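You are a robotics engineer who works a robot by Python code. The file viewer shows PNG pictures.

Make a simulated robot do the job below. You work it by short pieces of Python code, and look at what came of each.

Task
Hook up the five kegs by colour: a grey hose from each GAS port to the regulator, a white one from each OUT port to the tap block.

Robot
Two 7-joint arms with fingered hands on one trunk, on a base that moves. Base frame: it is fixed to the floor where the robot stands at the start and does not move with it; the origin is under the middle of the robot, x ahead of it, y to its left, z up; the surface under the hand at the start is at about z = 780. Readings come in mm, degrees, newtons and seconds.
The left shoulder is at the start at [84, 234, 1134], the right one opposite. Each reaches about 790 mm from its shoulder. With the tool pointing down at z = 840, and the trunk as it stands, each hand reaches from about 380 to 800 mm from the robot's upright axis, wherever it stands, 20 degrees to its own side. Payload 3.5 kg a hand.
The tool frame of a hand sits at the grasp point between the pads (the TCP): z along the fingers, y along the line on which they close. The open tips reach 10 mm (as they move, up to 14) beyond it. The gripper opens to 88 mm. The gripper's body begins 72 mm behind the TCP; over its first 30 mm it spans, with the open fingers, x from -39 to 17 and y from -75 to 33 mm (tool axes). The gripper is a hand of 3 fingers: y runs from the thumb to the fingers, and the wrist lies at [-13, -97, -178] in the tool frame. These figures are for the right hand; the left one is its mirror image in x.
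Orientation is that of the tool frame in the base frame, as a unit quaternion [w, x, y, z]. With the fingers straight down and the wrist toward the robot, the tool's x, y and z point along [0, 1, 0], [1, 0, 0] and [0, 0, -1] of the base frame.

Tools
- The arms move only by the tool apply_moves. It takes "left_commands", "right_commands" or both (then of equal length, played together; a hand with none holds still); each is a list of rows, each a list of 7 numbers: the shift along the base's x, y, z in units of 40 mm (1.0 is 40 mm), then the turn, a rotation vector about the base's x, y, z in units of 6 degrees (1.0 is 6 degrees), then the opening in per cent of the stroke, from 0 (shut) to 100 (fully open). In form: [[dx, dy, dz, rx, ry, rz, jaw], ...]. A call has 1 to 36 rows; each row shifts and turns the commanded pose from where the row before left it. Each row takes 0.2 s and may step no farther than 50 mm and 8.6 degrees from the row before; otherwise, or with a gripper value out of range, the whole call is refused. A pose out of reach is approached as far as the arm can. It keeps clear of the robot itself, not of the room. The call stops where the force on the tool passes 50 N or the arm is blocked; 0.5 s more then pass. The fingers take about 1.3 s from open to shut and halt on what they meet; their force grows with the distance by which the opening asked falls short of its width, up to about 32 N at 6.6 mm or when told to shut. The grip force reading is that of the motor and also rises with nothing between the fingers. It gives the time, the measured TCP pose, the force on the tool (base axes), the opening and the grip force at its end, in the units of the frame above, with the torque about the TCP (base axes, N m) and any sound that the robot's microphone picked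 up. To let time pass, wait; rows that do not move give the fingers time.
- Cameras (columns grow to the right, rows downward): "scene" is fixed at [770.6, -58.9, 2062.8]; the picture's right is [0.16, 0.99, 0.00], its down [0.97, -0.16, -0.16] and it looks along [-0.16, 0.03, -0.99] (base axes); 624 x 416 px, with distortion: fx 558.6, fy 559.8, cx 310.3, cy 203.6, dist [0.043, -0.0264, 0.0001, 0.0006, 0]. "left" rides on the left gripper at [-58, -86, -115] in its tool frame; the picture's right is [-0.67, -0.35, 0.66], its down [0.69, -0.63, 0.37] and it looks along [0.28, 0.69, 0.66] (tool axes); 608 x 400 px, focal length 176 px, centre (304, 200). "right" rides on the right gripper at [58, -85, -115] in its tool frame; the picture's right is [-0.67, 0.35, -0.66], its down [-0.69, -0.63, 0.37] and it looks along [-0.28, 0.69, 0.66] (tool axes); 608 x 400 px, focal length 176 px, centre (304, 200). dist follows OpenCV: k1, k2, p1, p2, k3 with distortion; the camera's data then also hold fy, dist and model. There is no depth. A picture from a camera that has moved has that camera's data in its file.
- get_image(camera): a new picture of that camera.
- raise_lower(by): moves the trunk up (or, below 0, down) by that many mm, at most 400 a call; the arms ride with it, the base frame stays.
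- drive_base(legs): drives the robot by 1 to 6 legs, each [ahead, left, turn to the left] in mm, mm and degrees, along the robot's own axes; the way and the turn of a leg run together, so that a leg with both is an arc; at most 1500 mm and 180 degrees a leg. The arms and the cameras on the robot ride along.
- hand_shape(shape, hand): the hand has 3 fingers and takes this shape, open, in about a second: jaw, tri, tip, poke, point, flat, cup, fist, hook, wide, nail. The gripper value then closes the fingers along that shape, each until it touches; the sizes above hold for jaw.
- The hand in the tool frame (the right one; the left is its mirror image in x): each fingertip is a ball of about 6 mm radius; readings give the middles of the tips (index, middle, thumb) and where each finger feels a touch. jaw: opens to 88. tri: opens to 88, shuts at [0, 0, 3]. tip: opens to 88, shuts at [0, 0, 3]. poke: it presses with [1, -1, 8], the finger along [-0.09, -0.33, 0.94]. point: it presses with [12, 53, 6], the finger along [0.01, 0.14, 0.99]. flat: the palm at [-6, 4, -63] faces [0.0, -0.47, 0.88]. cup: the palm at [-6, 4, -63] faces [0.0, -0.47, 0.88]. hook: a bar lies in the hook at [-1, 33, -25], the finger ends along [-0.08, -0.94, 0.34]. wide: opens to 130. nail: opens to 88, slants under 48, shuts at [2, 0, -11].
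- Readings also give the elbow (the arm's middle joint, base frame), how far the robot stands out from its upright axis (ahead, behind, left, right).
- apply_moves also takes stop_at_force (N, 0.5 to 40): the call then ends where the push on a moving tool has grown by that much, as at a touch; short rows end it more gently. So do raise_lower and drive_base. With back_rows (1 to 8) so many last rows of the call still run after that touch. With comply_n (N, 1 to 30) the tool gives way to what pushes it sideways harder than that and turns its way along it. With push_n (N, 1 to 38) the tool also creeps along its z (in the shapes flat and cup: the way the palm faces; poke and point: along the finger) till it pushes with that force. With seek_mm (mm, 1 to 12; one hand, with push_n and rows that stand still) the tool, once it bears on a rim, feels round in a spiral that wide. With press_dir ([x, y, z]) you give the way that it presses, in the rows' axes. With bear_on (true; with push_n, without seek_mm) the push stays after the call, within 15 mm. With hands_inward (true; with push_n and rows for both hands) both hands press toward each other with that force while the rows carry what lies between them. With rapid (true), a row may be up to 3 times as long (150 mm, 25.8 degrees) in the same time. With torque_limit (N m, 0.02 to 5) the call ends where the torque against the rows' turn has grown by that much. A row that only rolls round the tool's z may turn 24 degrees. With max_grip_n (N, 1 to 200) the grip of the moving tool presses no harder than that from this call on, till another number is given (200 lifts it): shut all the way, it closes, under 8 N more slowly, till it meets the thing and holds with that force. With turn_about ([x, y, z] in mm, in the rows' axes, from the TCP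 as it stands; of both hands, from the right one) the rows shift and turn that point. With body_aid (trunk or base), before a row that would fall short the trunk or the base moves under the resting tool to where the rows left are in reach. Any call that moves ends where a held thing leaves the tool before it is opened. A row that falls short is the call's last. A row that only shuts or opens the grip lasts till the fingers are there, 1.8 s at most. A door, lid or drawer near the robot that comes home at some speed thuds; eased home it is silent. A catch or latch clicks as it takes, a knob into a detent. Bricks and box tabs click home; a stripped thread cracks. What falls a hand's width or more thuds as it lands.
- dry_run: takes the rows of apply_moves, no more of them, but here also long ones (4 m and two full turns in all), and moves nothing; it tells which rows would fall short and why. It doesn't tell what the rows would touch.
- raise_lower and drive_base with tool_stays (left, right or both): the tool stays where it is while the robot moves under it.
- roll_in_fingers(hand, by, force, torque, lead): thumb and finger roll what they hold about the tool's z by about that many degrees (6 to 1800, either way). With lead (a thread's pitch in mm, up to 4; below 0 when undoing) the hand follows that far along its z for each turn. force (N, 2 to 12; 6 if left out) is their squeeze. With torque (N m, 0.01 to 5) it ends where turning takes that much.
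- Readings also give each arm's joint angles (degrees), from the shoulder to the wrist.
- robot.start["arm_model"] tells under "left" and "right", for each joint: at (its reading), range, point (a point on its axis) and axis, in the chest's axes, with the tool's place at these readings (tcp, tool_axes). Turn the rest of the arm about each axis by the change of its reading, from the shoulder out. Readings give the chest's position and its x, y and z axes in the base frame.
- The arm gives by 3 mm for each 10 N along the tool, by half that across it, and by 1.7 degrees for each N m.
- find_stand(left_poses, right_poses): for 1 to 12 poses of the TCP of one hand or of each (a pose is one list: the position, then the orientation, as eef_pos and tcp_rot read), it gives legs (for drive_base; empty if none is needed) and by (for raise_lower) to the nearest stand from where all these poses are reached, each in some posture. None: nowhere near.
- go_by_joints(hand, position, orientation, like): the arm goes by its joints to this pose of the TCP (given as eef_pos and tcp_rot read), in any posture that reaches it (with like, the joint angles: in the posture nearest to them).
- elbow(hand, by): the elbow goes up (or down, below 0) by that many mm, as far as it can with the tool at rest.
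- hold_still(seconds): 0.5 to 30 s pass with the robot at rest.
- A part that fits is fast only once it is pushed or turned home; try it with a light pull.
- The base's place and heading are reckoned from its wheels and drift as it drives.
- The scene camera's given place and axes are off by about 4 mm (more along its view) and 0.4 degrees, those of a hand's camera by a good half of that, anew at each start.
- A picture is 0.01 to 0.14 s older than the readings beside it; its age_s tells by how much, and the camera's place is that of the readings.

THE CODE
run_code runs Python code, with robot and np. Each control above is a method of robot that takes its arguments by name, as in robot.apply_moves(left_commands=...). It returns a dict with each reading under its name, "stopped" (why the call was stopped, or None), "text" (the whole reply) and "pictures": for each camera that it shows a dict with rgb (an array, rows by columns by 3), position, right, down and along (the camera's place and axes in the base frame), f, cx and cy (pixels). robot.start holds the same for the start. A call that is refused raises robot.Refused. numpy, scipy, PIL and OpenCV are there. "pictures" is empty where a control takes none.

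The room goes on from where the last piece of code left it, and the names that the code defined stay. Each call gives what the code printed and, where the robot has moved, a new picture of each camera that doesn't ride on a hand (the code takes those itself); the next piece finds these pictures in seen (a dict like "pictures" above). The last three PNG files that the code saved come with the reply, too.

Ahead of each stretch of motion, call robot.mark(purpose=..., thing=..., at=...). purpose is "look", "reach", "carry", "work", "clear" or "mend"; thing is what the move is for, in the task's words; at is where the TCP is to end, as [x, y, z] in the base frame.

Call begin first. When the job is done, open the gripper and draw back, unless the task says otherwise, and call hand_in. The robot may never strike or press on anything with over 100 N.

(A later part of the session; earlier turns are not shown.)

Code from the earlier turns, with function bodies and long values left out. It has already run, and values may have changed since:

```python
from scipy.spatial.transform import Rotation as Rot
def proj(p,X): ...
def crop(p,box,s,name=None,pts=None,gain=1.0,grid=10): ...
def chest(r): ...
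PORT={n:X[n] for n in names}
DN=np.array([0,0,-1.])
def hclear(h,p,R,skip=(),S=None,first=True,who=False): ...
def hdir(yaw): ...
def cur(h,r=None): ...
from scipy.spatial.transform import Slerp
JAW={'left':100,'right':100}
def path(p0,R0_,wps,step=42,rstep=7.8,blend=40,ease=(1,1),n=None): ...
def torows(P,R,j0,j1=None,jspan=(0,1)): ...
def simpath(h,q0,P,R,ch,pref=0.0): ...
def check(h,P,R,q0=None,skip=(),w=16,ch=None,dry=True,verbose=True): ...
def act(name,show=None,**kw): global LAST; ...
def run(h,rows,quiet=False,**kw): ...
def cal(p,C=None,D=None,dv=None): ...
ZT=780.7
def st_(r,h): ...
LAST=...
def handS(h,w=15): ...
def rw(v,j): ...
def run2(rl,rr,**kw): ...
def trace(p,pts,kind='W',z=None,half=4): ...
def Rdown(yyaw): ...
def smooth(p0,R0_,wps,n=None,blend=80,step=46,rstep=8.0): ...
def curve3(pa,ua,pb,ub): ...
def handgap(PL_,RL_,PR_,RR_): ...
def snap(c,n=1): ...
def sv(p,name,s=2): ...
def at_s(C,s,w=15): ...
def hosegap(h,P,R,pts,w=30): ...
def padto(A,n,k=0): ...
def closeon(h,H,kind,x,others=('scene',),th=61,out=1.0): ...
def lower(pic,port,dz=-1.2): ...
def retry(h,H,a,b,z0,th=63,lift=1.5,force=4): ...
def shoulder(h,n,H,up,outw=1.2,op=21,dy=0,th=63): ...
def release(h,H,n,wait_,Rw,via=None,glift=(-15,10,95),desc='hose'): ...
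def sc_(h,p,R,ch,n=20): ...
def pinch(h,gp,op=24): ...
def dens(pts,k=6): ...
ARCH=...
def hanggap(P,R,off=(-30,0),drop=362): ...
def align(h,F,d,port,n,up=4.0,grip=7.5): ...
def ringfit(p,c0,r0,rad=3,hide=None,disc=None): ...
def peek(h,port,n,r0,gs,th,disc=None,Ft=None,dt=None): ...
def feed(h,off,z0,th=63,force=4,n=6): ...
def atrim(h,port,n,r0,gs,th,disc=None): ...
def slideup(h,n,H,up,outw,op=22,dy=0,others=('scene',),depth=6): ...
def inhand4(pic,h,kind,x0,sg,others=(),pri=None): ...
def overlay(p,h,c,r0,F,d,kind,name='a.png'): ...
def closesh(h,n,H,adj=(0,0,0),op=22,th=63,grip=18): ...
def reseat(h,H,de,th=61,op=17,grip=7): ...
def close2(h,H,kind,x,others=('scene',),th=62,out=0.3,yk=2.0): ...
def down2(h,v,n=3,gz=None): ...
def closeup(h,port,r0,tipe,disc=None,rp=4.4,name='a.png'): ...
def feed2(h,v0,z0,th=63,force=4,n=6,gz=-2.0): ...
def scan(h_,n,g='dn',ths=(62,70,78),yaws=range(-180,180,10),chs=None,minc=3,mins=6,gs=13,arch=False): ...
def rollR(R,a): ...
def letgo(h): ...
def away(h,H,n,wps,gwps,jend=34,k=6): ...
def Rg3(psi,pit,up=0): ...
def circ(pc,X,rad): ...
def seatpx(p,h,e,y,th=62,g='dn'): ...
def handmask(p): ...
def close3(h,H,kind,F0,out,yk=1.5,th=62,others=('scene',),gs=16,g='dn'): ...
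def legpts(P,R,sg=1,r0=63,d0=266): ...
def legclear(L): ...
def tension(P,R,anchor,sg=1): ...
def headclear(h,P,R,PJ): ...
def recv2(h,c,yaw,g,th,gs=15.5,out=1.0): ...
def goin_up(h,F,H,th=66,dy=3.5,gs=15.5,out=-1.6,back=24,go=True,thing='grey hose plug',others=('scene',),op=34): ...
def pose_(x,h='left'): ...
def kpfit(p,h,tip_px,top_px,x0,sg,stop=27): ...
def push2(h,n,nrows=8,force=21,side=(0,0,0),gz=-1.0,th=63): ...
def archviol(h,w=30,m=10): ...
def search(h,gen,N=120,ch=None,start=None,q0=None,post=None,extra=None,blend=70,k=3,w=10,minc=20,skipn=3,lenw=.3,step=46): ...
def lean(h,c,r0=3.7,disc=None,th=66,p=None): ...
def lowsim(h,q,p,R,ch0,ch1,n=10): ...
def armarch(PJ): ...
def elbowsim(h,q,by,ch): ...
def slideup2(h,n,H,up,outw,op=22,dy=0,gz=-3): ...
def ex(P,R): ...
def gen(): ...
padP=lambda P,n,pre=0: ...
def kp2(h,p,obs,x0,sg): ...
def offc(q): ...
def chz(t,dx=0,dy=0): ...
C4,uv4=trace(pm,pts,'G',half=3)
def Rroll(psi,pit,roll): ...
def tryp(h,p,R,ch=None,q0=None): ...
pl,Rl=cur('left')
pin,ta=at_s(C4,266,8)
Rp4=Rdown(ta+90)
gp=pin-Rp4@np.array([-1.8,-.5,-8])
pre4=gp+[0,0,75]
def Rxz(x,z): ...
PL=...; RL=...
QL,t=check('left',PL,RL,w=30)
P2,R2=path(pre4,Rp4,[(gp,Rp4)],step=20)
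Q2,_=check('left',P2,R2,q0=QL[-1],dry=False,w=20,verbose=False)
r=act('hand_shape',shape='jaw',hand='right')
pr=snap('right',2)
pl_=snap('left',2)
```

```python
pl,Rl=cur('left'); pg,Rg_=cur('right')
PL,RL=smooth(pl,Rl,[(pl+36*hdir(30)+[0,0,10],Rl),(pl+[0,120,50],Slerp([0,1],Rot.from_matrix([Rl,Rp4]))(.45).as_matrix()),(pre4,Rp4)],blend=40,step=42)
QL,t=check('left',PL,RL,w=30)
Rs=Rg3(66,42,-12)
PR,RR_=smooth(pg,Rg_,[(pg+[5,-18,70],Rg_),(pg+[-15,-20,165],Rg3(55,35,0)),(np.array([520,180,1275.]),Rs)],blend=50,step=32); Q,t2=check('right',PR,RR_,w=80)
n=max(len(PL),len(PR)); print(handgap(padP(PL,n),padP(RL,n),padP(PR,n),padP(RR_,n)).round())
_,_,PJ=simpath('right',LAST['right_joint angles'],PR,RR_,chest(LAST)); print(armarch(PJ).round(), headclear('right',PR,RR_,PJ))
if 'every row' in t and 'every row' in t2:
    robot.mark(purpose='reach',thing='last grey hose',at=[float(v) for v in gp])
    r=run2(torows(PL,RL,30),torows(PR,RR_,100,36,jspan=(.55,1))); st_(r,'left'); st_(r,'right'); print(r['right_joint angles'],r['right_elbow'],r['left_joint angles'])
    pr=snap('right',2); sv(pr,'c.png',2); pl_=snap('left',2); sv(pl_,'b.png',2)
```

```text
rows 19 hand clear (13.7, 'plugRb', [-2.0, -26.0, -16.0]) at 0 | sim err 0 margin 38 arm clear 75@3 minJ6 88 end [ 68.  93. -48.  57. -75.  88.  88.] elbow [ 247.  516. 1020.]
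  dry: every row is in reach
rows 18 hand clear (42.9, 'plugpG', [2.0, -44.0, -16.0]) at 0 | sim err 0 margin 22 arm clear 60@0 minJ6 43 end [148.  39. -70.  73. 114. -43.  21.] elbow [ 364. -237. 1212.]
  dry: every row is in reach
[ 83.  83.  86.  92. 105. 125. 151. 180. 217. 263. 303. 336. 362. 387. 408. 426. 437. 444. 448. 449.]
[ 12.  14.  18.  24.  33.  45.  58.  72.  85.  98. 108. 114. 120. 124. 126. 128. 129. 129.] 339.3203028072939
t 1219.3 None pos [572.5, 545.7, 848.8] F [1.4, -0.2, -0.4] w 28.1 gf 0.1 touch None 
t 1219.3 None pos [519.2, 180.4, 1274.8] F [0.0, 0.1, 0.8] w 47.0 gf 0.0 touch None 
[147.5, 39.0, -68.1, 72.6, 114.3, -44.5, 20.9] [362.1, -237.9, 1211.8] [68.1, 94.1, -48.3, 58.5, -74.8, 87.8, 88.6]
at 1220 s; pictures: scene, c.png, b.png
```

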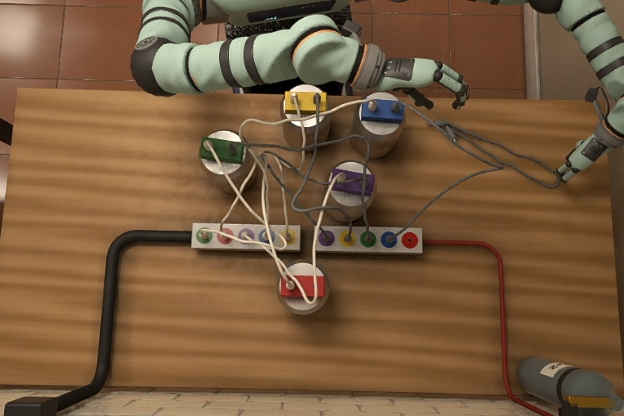

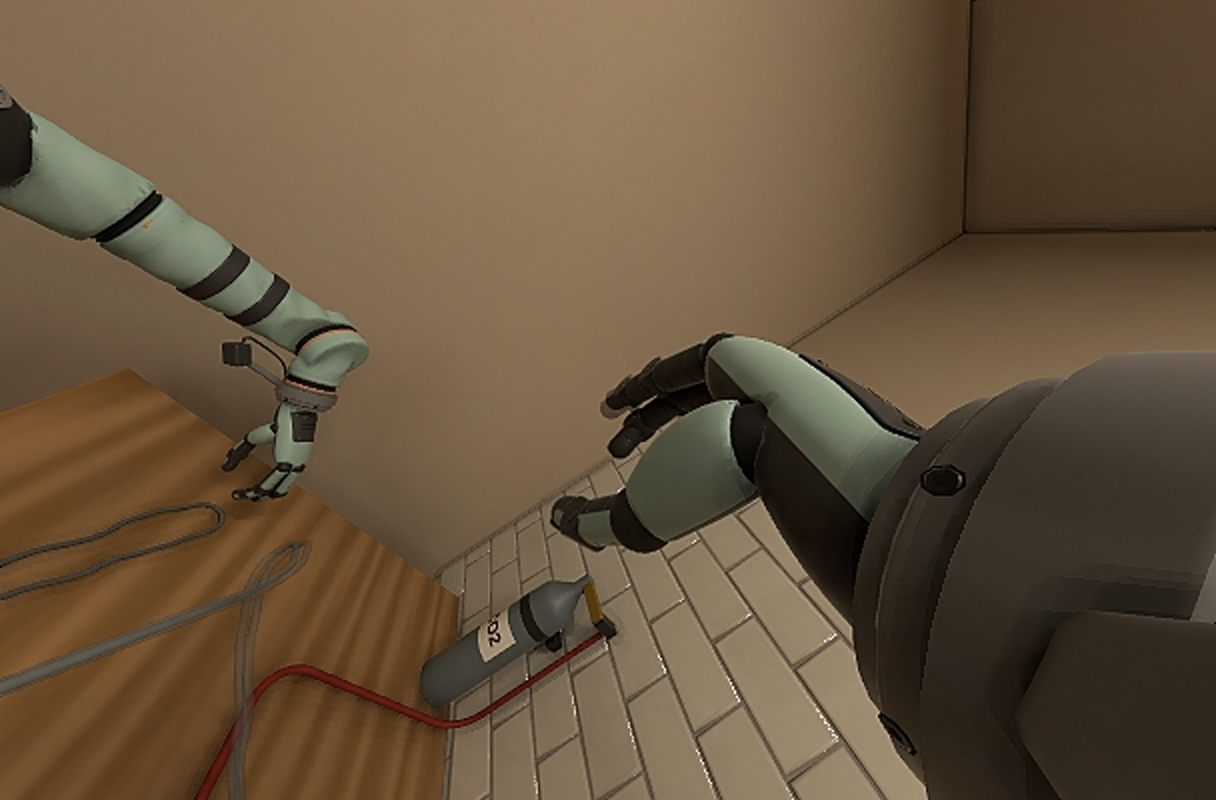

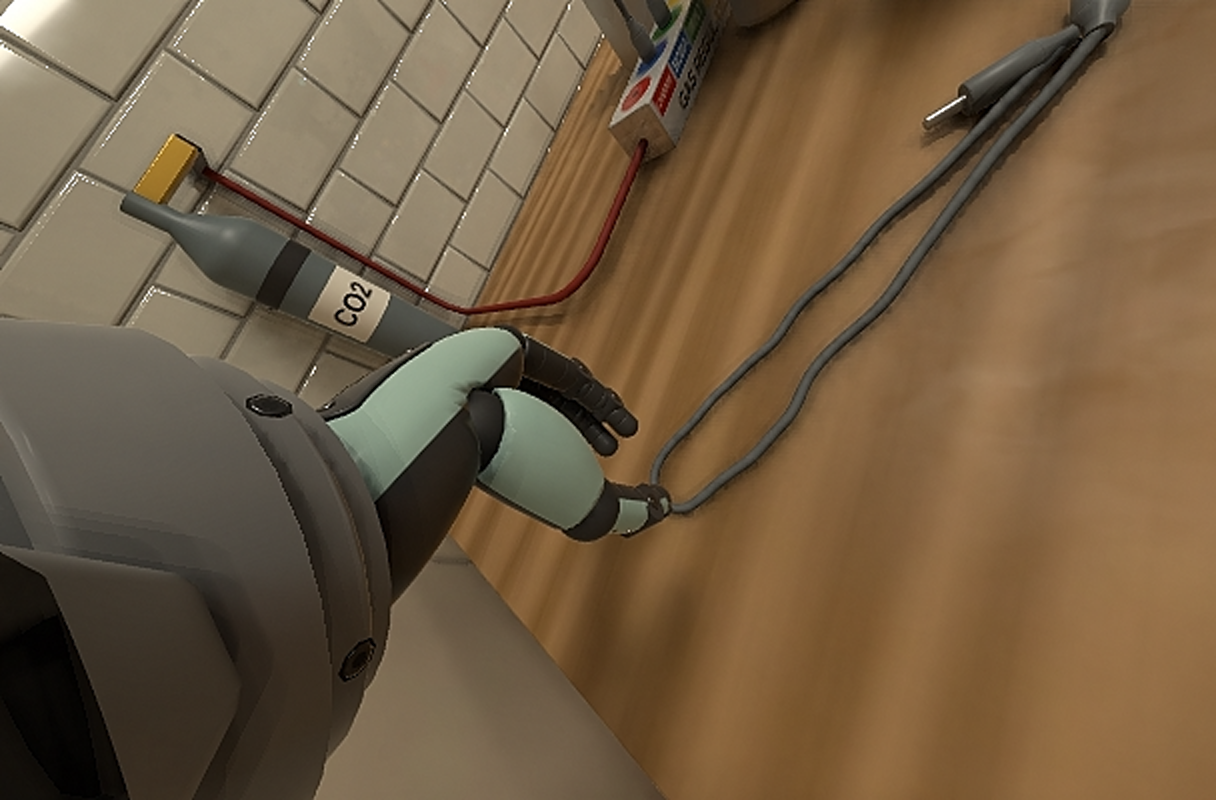

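```python
r=act('hand_shape',shape='nail',hand='left'); JAW['left']=100; st_(r,'left')
ps=snap('scene',2); crop(ps,(350,80,600,280),5,'a.png',gain=1.4,grid=10)
pr=snap('right',2); sv(pr,'c.png',2); pl_=snap('left',2); sv(pl_,'b.png',2)
```

```text
t 1220.9 None pos [572.7, 545.3, 848.8] F [0.6, -0.3, 0.3] w 79.0 gf 0.0 touch None
at 1223 s; pictures: scene, a.png, c.png, b.png
```

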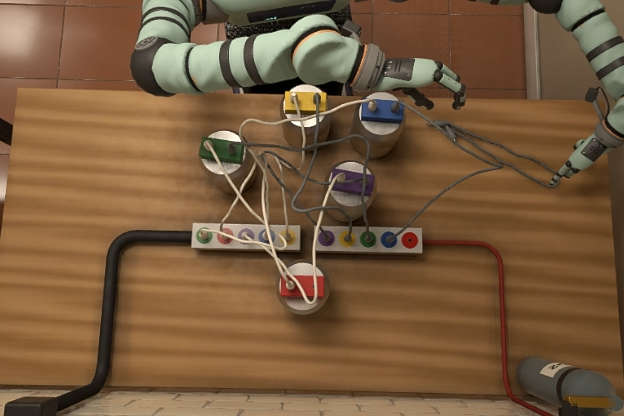

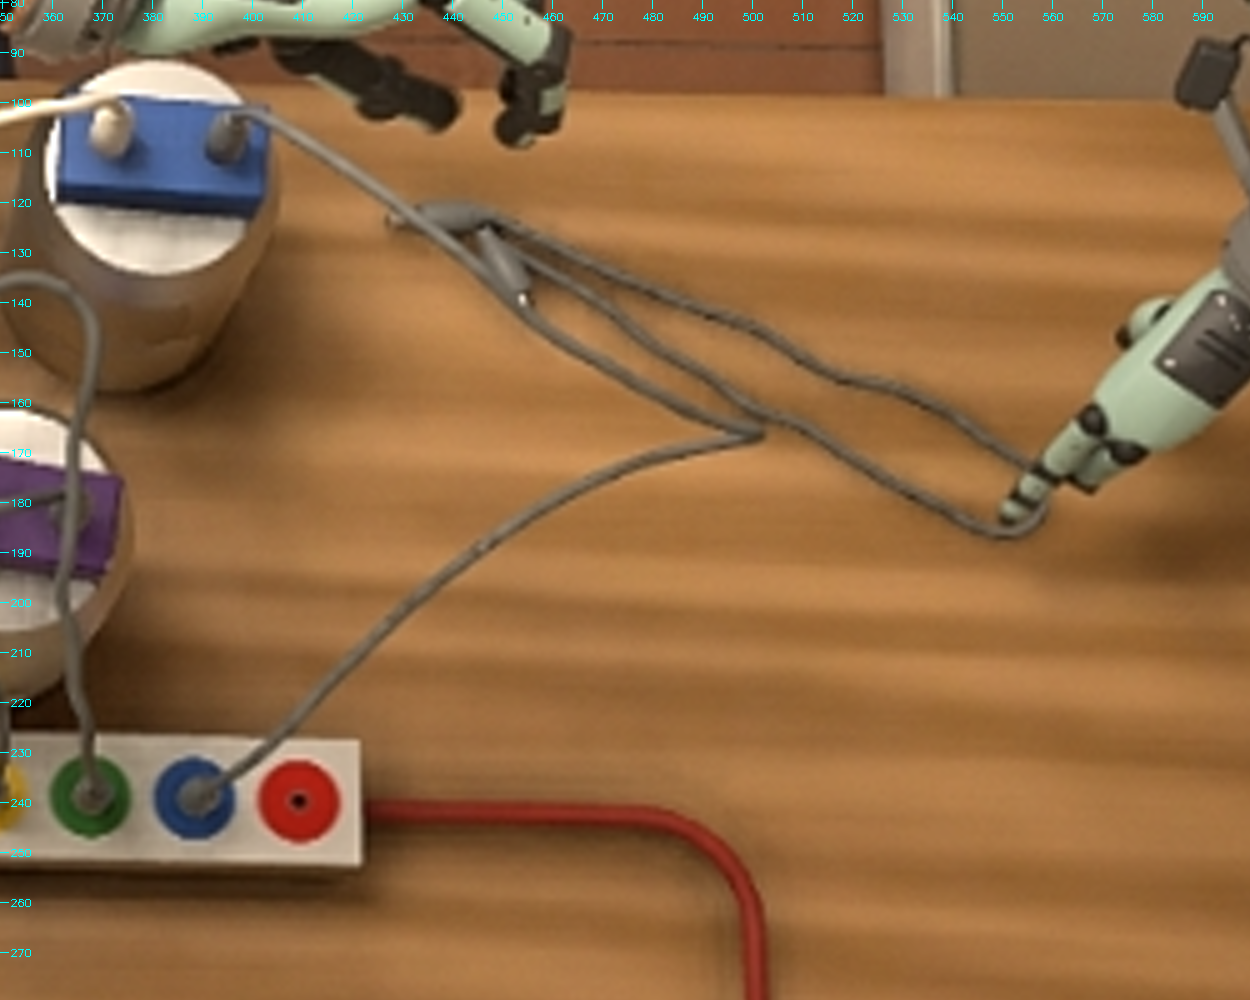

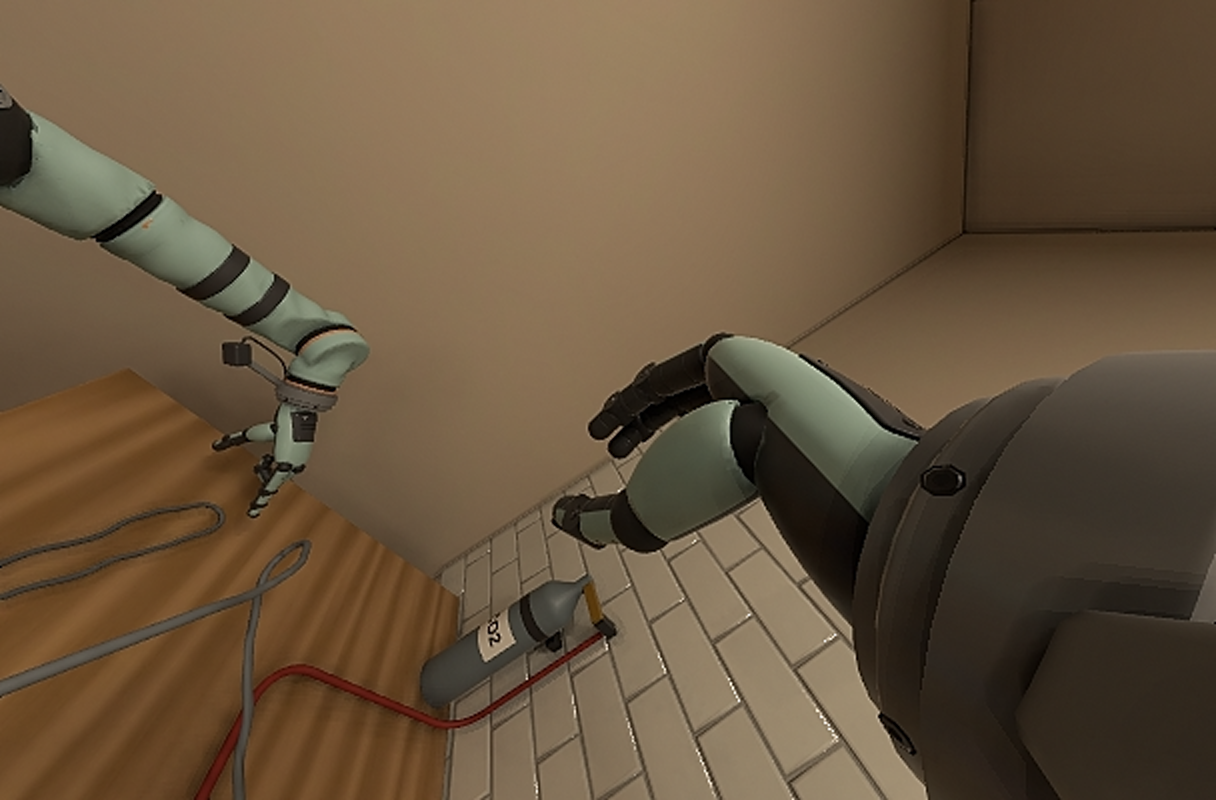

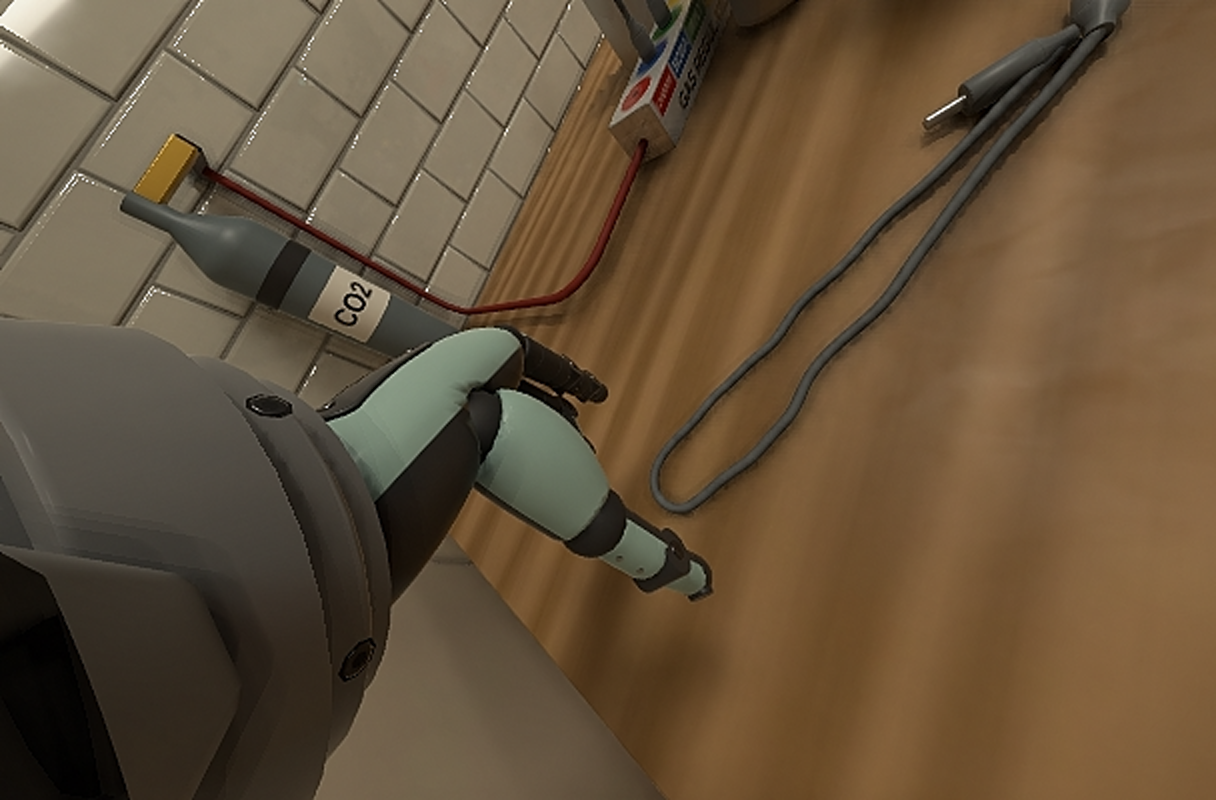

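```python
ua1=[(396,103),(402,102),(412,108),(425,117),(437,126),(447,135),(455,143),(465,149),(477,156),(488,162),(497,165),(502,166.5)]
ua2=[(502,166.5),(495,167.5),(484,170),(472,174),(460,180.5),(448,188),(437,196.5),(426,206),(416,217),(408,226),(400,233),(393,237)]
ub1=[(1,343),(20,335.5),(40,328),(60,319.5),(80,311),(110,300),(130,294),(145,285),(152,276)]
ub2=[(151,271.5),(145,272),(136,280),(130,293),(125,312),(123,335),(124,355),(122,375),(119,398)]
A1=curve3(ps,ua1,pr,ub1); A2=curve3(ps,ua2,pr,ub2); print(A1.round()); print(A2.round())
crop(pr,(0,240,200,400),6,'a.png',gain=1.6,grid=10,pts=ub1+ub2)
```

```text
[[ 467.  202. 1053.    0.]
 [ 473.  207. 1055.    0.]
 [ 480.  212. 1057.    0.]
 [ 489.  222. 1054.    0.]
 [ 504.  240. 1041.    0.]
 [ 532.  270. 1024.    0.]
 [ 542.  271. 1041.    0.]
 [ 560.  295. 1035.    0.]
 [ 576.  329. 1017.    0.]]
[[ 582.  350. 1002.    0.]
 [ 579.  356.  991.    1.]
 [ 578.  347.  978.    0.]
 [ 578.  325.  974.    0.]
 [ 583.  296.  972.    0.]
 [ 594.  267.  970.    0.]
 [ 604.  243.  970.    0.]
 [ 614.  225.  964.    0.]
 [ 625.  206.  954.    0.]]
at 1223 s; pictures: a.png
```

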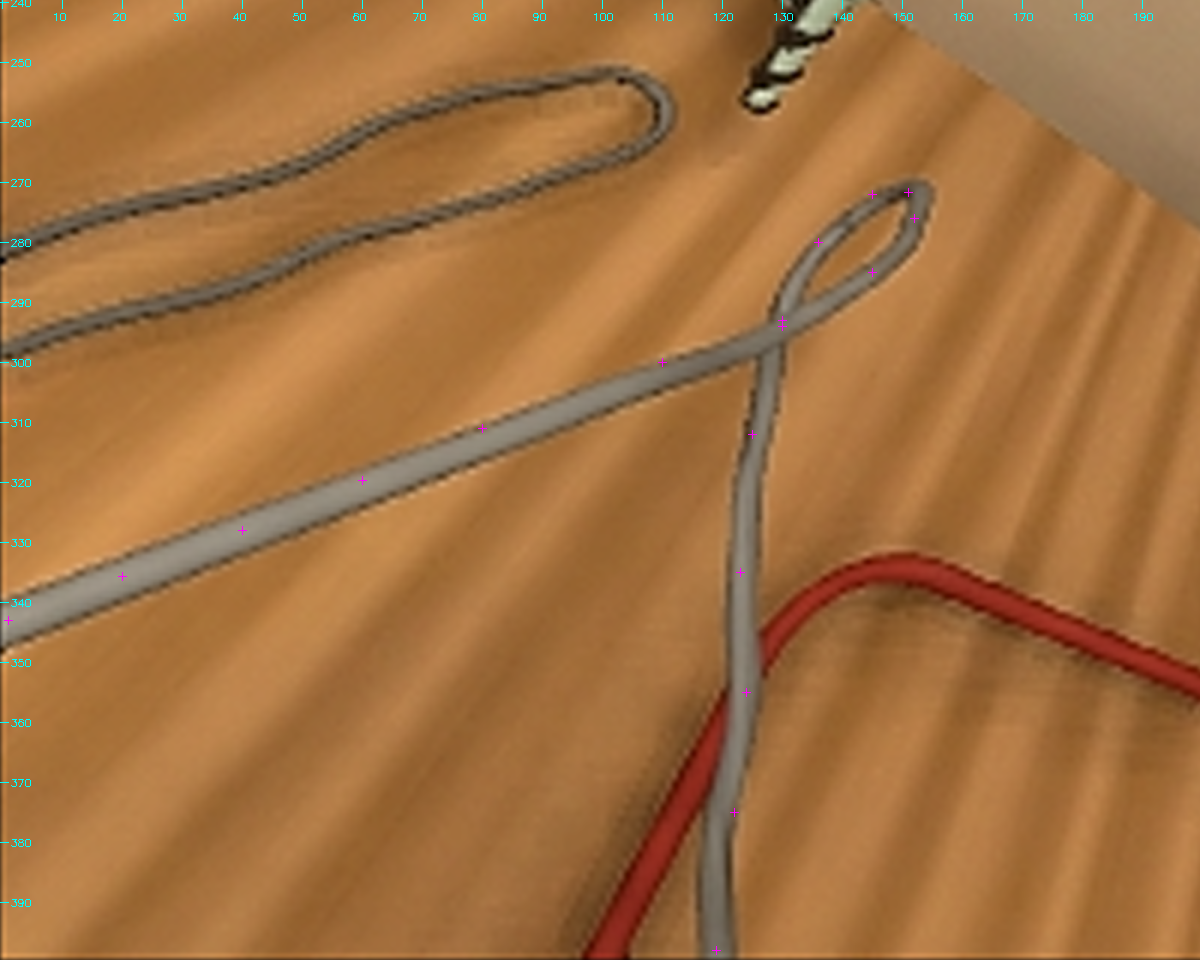

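```python
G3=np.r_[[[425,173,1007],[430,178,1030],[445,188,1047]],A1[[0,2,4],:3],[[535,268,1036]],A1[7:,:3],A2[:,:3],[[640,183,940],[654,161,915],[665,144,888],[671,135,863]]]
ARCH['G3']=dens(G3,4); AP=np.concatenate(list(ARCH.values())); print(AP.shape)
pl_=snap('left',3); pc=cal(pl_)
ss=np.arange(230,400,8); C=np.array([at_s(C4,s)[0] for s in ss]); uv=proj(pc,C)
Cn,uvn=trace(pl_,uv,'G',half=5); print(np.c_[ss,Cn[:,:2],(Cn-C)[:,:2]].round(1))
crop(pl_,(300,170,420,280),9,'a.png',gain=1.6,grid=10,pts=uvn)
```

```text
(610, 3)
[[230.  545.3 520.8   0.   -0. ]
 [238.  550.7 526.7  -0.4   0.5]
 [246.  556.7 532.   -0.3   0.3]
 [254.  562.6 537.4  -0.3   0.2]
 [262.  568.  543.2  -0.5   0.4]
 [270.  573.6 549.   -0.4   0.4]
 [278.  580.  554.   -0.6   0.9]
 [286.  587.9 556.2  -0.1   0.9]
 [294.  595.9 554.5   0.1   0.2]
 [302.  602.3 549.7   0.    0. ]
 [310.  605.9 542.6  -0.   -0. ]
 [318.  606.2 534.8   0.1  -0. ]
 [326.  603.6 527.3   0.   -0. ]
 [334.  599.6 520.5  -0.1   0. ]
 [342.  594.5 514.2  -0.2   0.1]
 [350.  589.1 508.3  -0.3   0.3]
 [358.  584.  502.2  -0.1   0.1]
 [366.  579.4 495.6  -0.1   0. ]
 [374.  574.7 489.2  -0.2   0.2]
 [382.  569.3 483.4  -0.4   0.4]
 [390.  563.7 477.8  -0.6   0.6]
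 [398.  558.2 471.9  -0.4   0.5]]
at 1226 s; pictures: a.png
```

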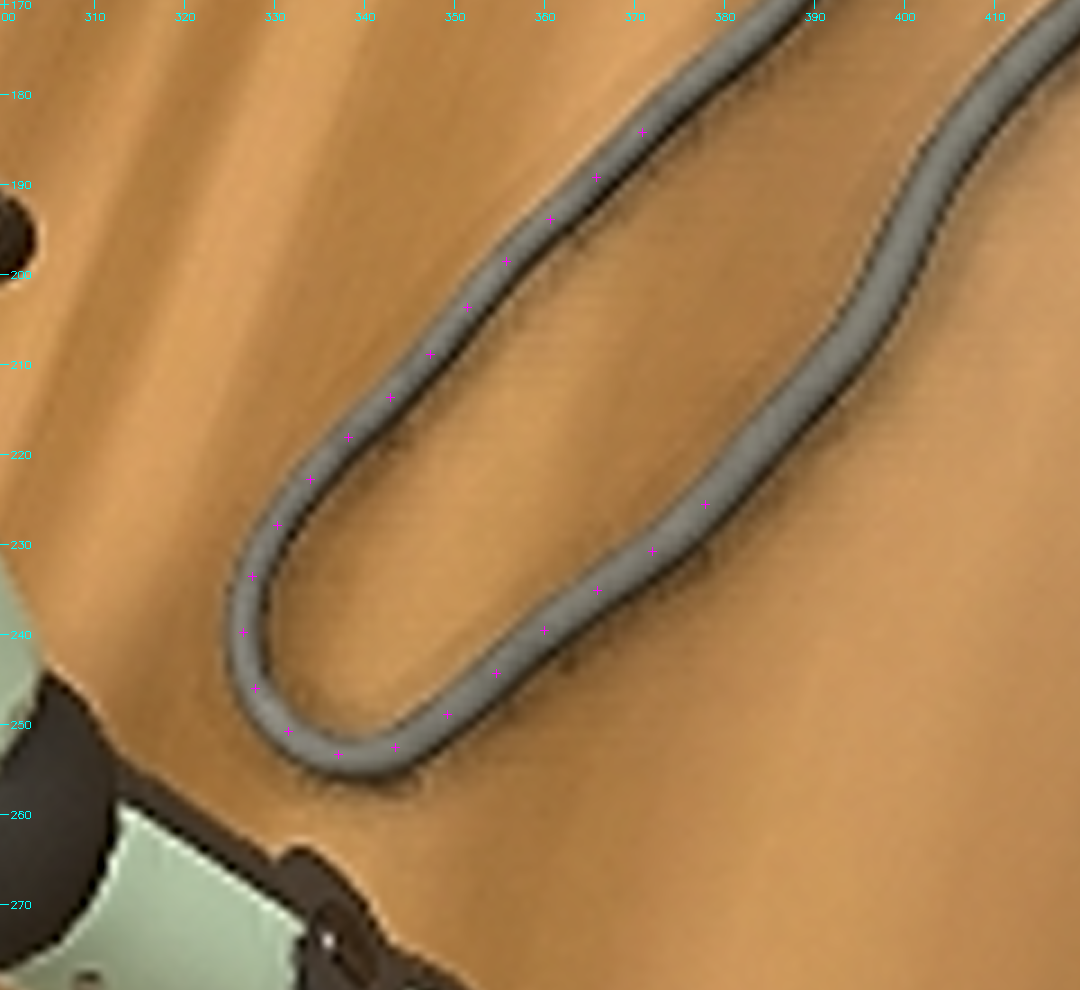

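```python
h='left'
pin,ta=at_s(Cn,328-230,7); print(pin,ta)
Rp4=Rdown((ta-90+180)%360-180); gp=pin-Rp4@np.array([-1.8,-.5,-8]); gp[2]=775; print(gp,Rp4[:,1])
pl,Rl=cur(h); P,R=path(pl,Rl,[(gp+[0,0,34],Rp4)],n=6); Q,t=check(h,P,R,w=20)
robot.mark(purpose='reach',thing='last grey hose',at=[float(v) for v in gp])
r=run(h,torows(P,R,23),quiet=True); st_(r,h); print((cur(h)[0]-gp).round(1),r['left_fingertips'])
p=snap(h,3); pc=cal(p); T=p['tp']+np.array(r['left_fingertips'])@p['tR'].T; Td=T.copy(); Td[:,2]=ZT+2.5
crop(p,(285,195,375,285),10,'a.png',gain=1.8,grid=5,pts=proj(pc,np.r_[Td[[0,2]],[pin]]))
print(((T-pin)@Rp4).round(1))
```

```text
[602.7 525.7 783.6] 63.22697626649415
[603.9 527.1 775. ] [ 0.9 -0.5  0. ]
rows 6 hand clear (34.4, 'table', [-2.0, -23.0, -16.0]) at 6 | sim err 0 margin 52 arm clear 166@5 minJ6 64 end [ 63.  93. -48.  68. -76.  64. 120.] elbow [ 244.  520. 1009.]
  dry: every row is in reach
t 1229.6 None pos [602.3, 528.0, 810.7] F [-0.4, 0.1, 1.0] w 24.4 gf 10.1 touch None 
[-1.6  0.9 35.7] [[-1.9, 16.4, -10.0], [6.7, -3.3, -41.0], [-0.8, -18.9, -12.1]]
[[  0.3  15.4 -36.7]
 [  8.7  -4.2 -67.8]
 [  1.3 -19.9 -38.9]]
at 1230 s; pictures: scene, a.png
```

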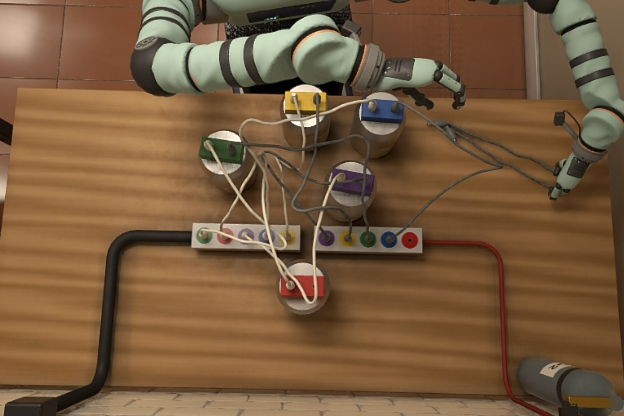

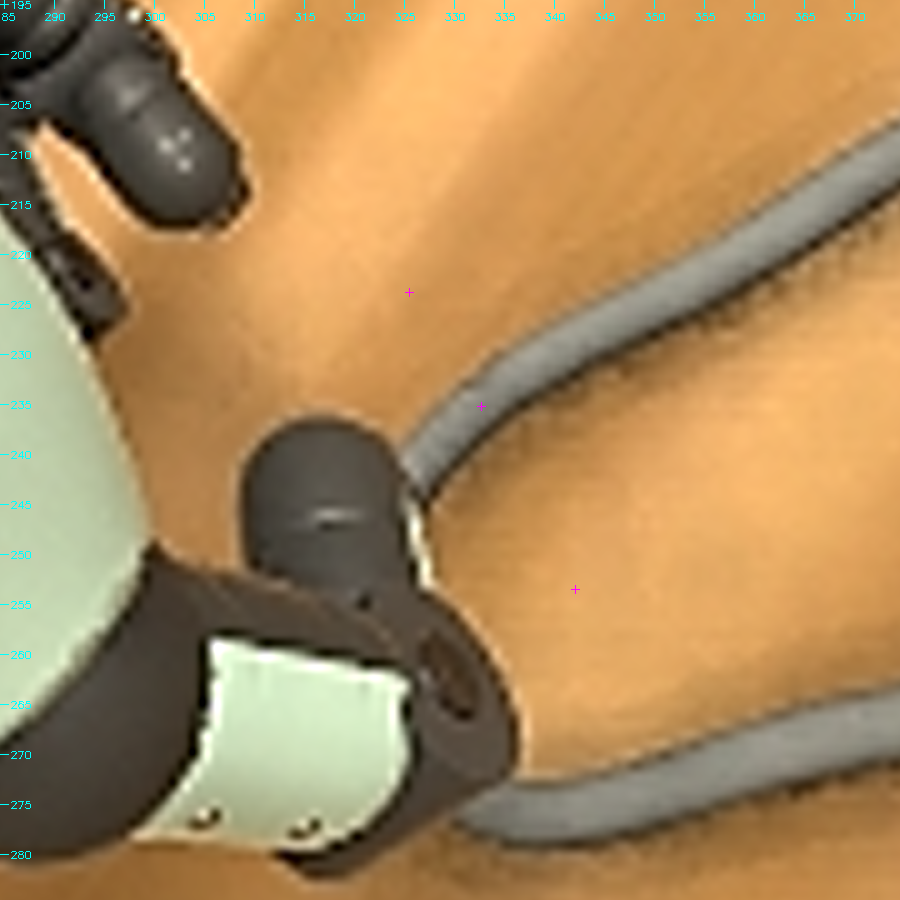

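```python
r=pinch(h,gp,23); T=np.array(r['left_fingertips']); print('tip distance',np.linalg.norm(T[0]-T[2]).round(1))
p=snap(h,3); crop(p,(275,195,365,285),10,'a.png',gain=2.0,grid=5)
```

```text
t 1232.6 stopped in row 5 (left hand): the force on the tool changed by as much as was asked; the commanded pose now lies on the row's line, as far along as the tool got pos [605.6, 528.3, 773.9] F [-0.2, 0.5, 0.6] w 20.2 gf 0.0 touch [[-5.2, 13.1, -4.3], None, None] 
t 1234.5 None pos [605.3, 527.8, 774.2] F [0.4, -0.2, 2.5] w 0.0 gf 12.7 touch [[-6.2, 3.7, -4.5], None, [1.0, -5.8, -3.6]] 
[[-2.2, 4.0, -10.4], [7.5, -3.7, -43.3], [-2.6, -9.0, -11.4]]
tip distance 13.0
at 1234 s; pictures: scene, a.png
```

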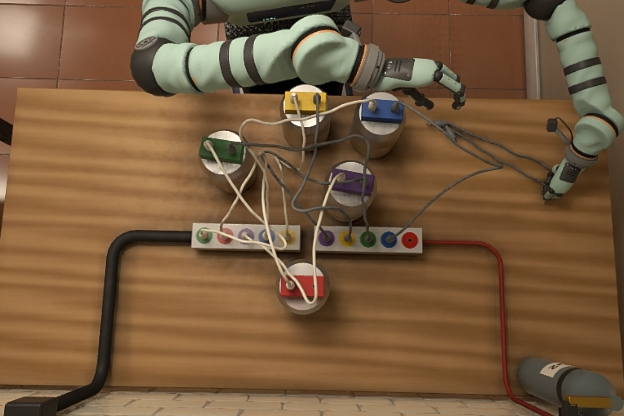

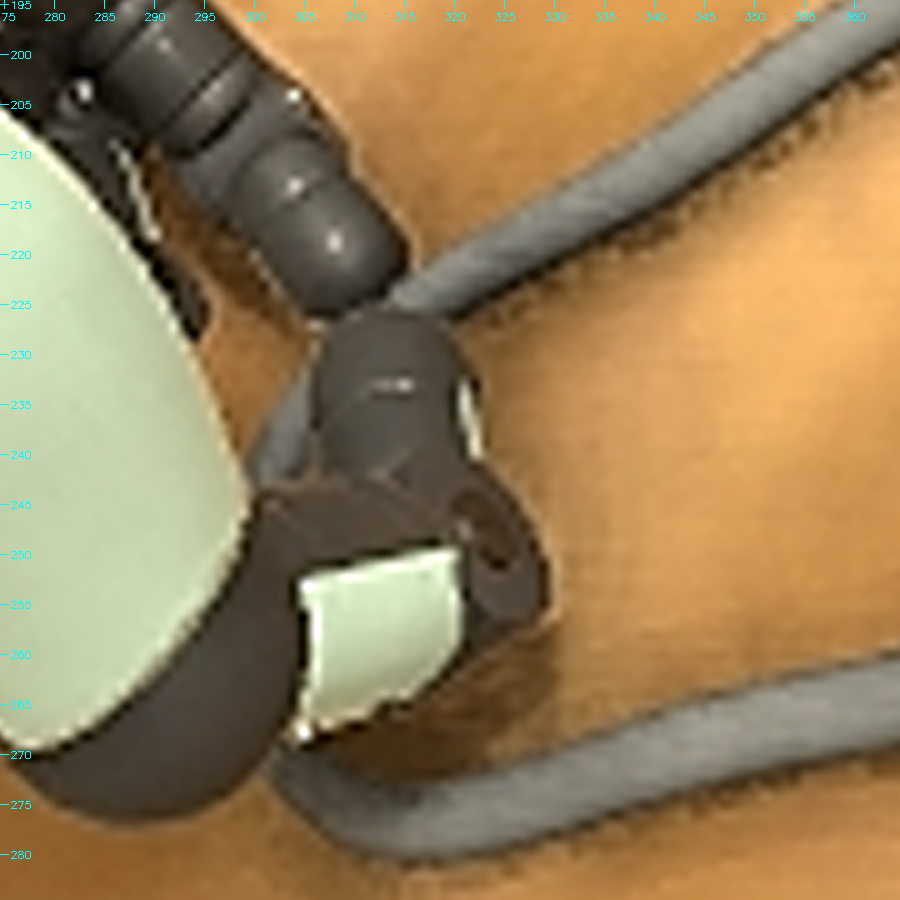

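```python
pl,Rl=cur('left'); pg,Rg_=cur('right'); chL=chest(LAST); qL=np.array(LAST['left_joint angles']); qR=np.array(LAST['right_joint angles'])
for pos,psi,pit,ro in (((690,170,1330),-45,60,45),((690,170,1330),-35,60,45),((690,180,1320),-45,50,45),((690,180,1320),-45,60,30),((700,190,1320),-40,55,60)):
    Rh=Rroll(psi,pit,ro)
    P3,R3=smooth(pl+[0,0,24],Rl,[(np.array([575,495,900.]),Rl),(np.array([565,485,1060.]),Rroll(-27,22,0)),(np.array([630,460,1210.]),Rroll(-20,45,10)),(np.array([705,350,1290.]),Rroll(-25,55,25)),(np.array(pos,float),Rh)],blend=70,step=36)
    Q3,_=check('left',P3,R3,dry=False,w=10); print('   x_L',Rh[:,0].round(2),'z_L',Rh[:,2].round(2))
    u=-Rh[:,0]*[1,1,0]; u/=np.linalg.norm(u); pR=np.array(pos)+25*u-[0,0,55]
    for ps2,p2,r2 in ((40,55,-90),(40,45,-90),(50,50,-80)):
        Rr_=Rroll(ps2,p2,r2); print('    ',pR.round(),ps2,p2,r2,tryp('right',pR,Rr_),'gap',handgap(np.array([pos],float),Rh[None],pR[None],Rr_[None]).round())
```

```text
rows 30 hand clear (23.7, 'table', [-2.0, -19.0, -16.0]) at 0 | sim err 0 margin 34 arm clear 129@29 minJ6 63 end [123.  59. -34.  56. -91.  65. 100.] elbow [ 381.  367. 1127.]
   x_L [0.5 0.5 0.7] z_L [ 0.8 -0.3 -0.4]
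     [ 671.  153. 1275.] 40 55 -90 s30 a67 [140, 32, -69, 58, 95, -34, -56] el [393, -207, 1171] x_R [-0.04, -0.03, -1.0] gap [29.]
     [ 671.  153. 1275.] 40 45 -90 s27 a75 [143, 26, -64, 44, 111, -51, -65] el [382, -174, 1179] x_R [-0.17, -0.14, -0.98] gap [28.]
     [ 671.  153. 1275.] 50 50 -80 s30 a30 [132, 23, -38, 46, 102, -55, -68] el [409, -175, 1133] x_R [-0.23, 0.0, -0.97] gap [26.]
rows 30 hand clear (23.7, 'table', [-2.0, -19.0, -16.0]) at 0 | sim err 0 margin 34 arm clear 133@29 minJ6 58 end [ 124.   62.  -38.   66. -103.   58.  119.] elbow [ 373.  380. 1128.]
   x_L [0.4 0.6 0.7] z_L [ 0.9 -0.2 -0.4]
     [ 675.  150. 1275.] 40 55 -90 s30 a43 [134, 29, -55, 58, 87, -42, -57] el [407, -199, 1145] x_R [-0.04, -0.03, -1.0] gap [26.]
     [ 675.  150. 1275.] 40 45 -90 s29 a52 [138, 22, -48, 44, 99, -58, -64] el [393, -165, 1159] x_R [-0.17, -0.14, -0.98] gap [26.]
     [ 675.  150. 1275.] 50 50 -80 s30 a46 [135, 26, -51, 46, 113, -49, -72] el [403, -187, 1149] x_R [-0.23, 0.0, -0.97] gap [23.]
rows 29 hand clear (23.7, 'table', [-2.0, -19.0, -16.0]) at 0 | sim err 0 margin 33 arm clear 122@28 minJ6 64 end [131.  57. -40.  45. -94.  78.  93.] elbow [ 374.  349. 1157.]
   x_L [0.6 0.4 0.7] z_L [ 0.8 -0.3 -0.5]
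     [ 669.  167. 1265.] 40 55 -90 s30 a31 [133, 26, -53, 59, 82, -43, -53] el [409, -189, 1137] x_R [-0.04, -0.03, -1.0] gap [32.]
     [ 669.  167. 1265.] 40 45 -90 s29 a52 [139, 22, -53, 45, 99, -55, -62] el [392, -162, 1160] x_R [-0.17, -0.14, -0.98] gap [33.]
     [ 669.  167. 1265.] 50 50 -80 s30 a58 [139, 28, -66, 48, 123, -39, -74] el [394, -190, 1166] x_R [-0.23, 0.0, -0.97] gap [31.]
rows 29 hand clear (23.7, 'table', [-2.0, -19.0, -16.0]) at 0 | sim err 0 margin 33 arm clear 133@28 minJ6 62 end [120.  60. -31.  58. -90.  62. 116.] elbow [ 381.  379. 1113.]
   x_L [0.6 0.6 0.5] z_L [ 0.8 -0.4 -0.5]
     [ 672.  163. 1265.] 40 55 -90 s24 a20 [130, 24, -47, 58, 80, -47, -55] el [414, -184, 1124] x_R [-0.04, -0.03, -1.0] gap [27.]
     [ 672.  163. 1265.] 40 45 -90 s29 a53 [139, 23, -54, 45, 100, -55, -62] el [392, -164, 1161] x_R [-0.17, -0.14, -0.98] gap [26.]
     [ 672.  163. 1265.] 50 50 -80 s30 a47 [136, 27, -58, 48, 116, -44, -72] el [401, -187, 1153] x_R [-0.23, 0.0, -0.97] gap [25.]
rows 29 hand clear (23.7, 'table', [-2.0, -19.0, -16.0]) at 0 | sim err 0 margin 33 arm clear 128@28 minJ6 64 end [127.  60. -40.  53. -96.  71.  87.] elbow [ 374.  367. 1141.]
   x_L [0.4 0.3 0.9] z_L [ 0.9 -0.2 -0.4]
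     [ 680.  175. 1265.] 40 55 -90 s30 a39 [136, 25, -60, 53, 89, -38, -58] el [401, -178, 1149] x_R [-0.04, -0.03, -1.0] gap [31.]
     [ 680.  175. 1265.] 40 45 -90 s25 a61 [142, 20, -61, 37, 109, -51, -69] el [380, -144, 1170] x_R [-0.17, -0.14, -0.98] gap [30.]
     [ 680.  175. 1265.] 50 50 -80 s28 a37 [136, 21, -50, 40, 112, -47, -75] el [399, -160, 1146] x_R [-0.23, 0.0, -0.97] gap [28.]
at 1234 s; pictures: none, as the robot has not moved
```

```python
pos=np.array([690,175,1325.]); Rh=Rroll(-45,52,45)
PL,RL=smooth(pl+[0,0,24],Rl,[(np.array([580,500,900.]),Rl),(np.array([570,490,1060.]),Rroll(-27,22,0)),(np.array([635,465,1210.]),Rroll(-20,42,10)),(np.array([708,350,1290.]),Rroll(-25,50,25)),(pos,Rh)],blend=70,step=30)
Rr_=Rroll(40,50,-90); preR=np.array([669,160,1270.])-85*Rr_[:,2]; print(preR,Rr_.round(2))
PR,RR_=smooth(pg,Rg_,[(preR,Rr_)],step=30,rstep=6); Q,t2=check('right',PR,RR_,w=30); _,_,PJ=simpath('right',qR,PR,RR_,chL); print(armarch(PJ).round(), 10-archviol('right')(PR,RR_))
Q3,_=check('left',PL,RL,dry=False,w=10); _,_,PJ=simpath('left',qL,PL,RL,chL); print(armarch(PJ).round().min(), 10-archviol('left')(PL,RL))
n=len(PL); k=n-len(PR)-6; print(handgap(PL,RL,padP(PR,n,k),padP(RR_,n,k)).round())
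robot.mark(purpose='carry',thing='last grey hose',at=[float(v) for v in pos])
r=run('left',[rw([0,0,8],0)]*3,quiet=True); st_(r,'left'); T=np.array(r['left_fingertips']); td=np.linalg.norm(T[0]-T[2]); print('tip distance %.1f'%td,T.tolist())
p=snap('left',2); crop(p,(275,195,365,285),10,'a.png',gain=2.0,grid=5)
```

```text
[ 587.4  138.6 1280.6] [[-0.1 -0.3  1. ]
 [-0.1  1.   0.2]
 [-1.  -0.1 -0.1]]
rows 21 hand clear (206.8, 'plugpO', [60.0, -89.0, -119.0]) at 21 | sim err 0 margin 23 arm clear 85@6 minJ6 44 end [145.  41. -69.  78.  92. -46. -34.] elbow [ 373. -249. 1200.]
  dry: every row is in reach
[125. 125. 125. 125. 125. 125. 125. 125. 125. 125. 125. 124. 123. 122. 121. 120. 119. 119. 119. 118. 118.] 128.98337683528075
rows 34 hand clear (23.7, 'table', [-2.0, -19.0, -16.0]) at 0 | sim err 0 margin 36 arm clear 122@33 minJ6 64 end [130.  56. -38.  46. -95.  76.  94.] elbow [ 377.  349. 1152.]
140.0 117.85587486664801
[442. 441. 439. 433. 424. 411. 395. 381. 367. 358. 348. 340. 332. 318. 307. 298. 289. 280. 270. 258. 245. 230. 214. 198. 180. 161. 141. 121. 104.  93.  84.
  77.  74.  72.  71.]
t 1235.5 None pos [604.7, 527.9, 799.8] F [1.4, -0.1, 0.0] w 0.0 gf 11.5 touch None 
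tip distance 13.0 [[-2.2, 4.0, -10.4], [7.0, -2.9, -49.2], [-2.6, -9.0, -11.4]]
at 1235 s; pictures: scene, a.png
```

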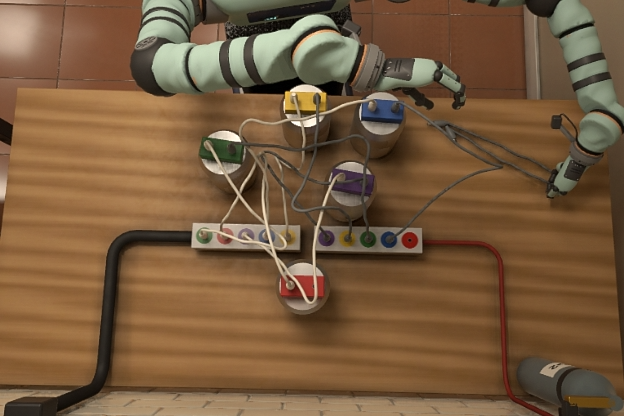

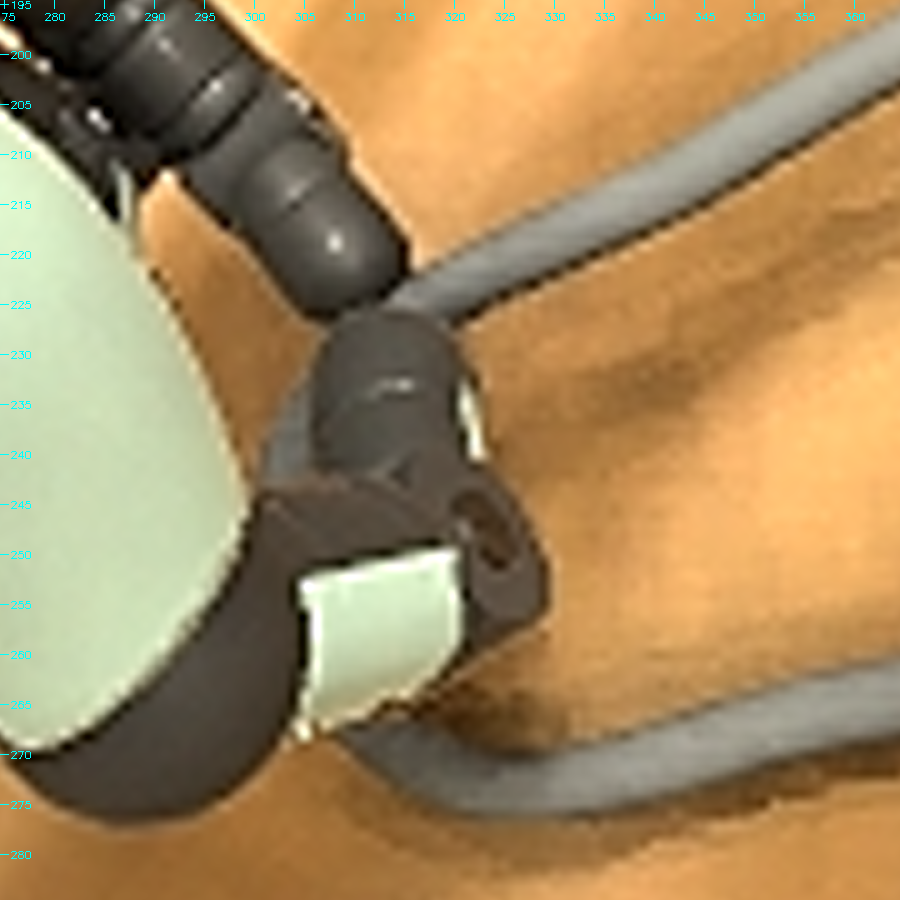

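```python
pl,Rl=cur('left')
PL,RL=smooth(pl,Rl,[(np.array([580,505,900.]),Rl),(np.array([575,500,1060.]),Rroll(-27,22,0)),(np.array([650,475,1210.]),Rroll(-20,42,10)),(np.array([715,350,1295.]),Rroll(-25,50,25)),(pos,Rh)],blend=70,step=30)
Q3,t=check('left',PL,RL,w=10); n=len(PL); k=n-len(PR)-6
rl=torows(PL,RL,0); rr=[[0,0,0,0,0,0,36]]*k+torows(PR,RR_,36); print(len(rl),len(rr))
if 'every row' in t and len(rl)<=36:
    r=run2(rl,rr); st_(r,'left'); st_(r,'right'); T=np.array(r['left_fingertips']); print('tip distance %.1f'%np.linalg.norm(T[0]-T[2]),r['right_joint angles'],r['left_joint angles'])
    pr=snap('right',1); sv(pr,'c.png',2); pl_=snap('left',1); sv(pl_,'b.png',2)
```

```text
rows 34 hand clear (25.3, 'table', [-2.0, -19.0, -16.0]) at 0 | sim err 0 margin 37 arm clear 122@33 minJ6 64 end [130.  56. -38.  46. -95.  76.  94.] elbow [ 377.  349. 1152.]
  dry: every row is in reach
34 28
t 1243.4 None pos [691.9, 174.8, 1323.6] F [0.3, 0.3, -0.9] w 0.0 gf 12.2 touch None 
t 1243.4 None pos [586.5, 139.2, 1281.1] F [-0.4, 0.4, 0.6] w 30.8 gf 0.0 touch None 
tip distance 12.4 [144.9, 40.7, -67.6, 78.0, 91.7, -47.4, -33.9] [130.3, 56.6, -37.6, 46.8, -95.7, 76.6, 94.8]
at 1244 s; pictures: scene, c.png, b.png
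```

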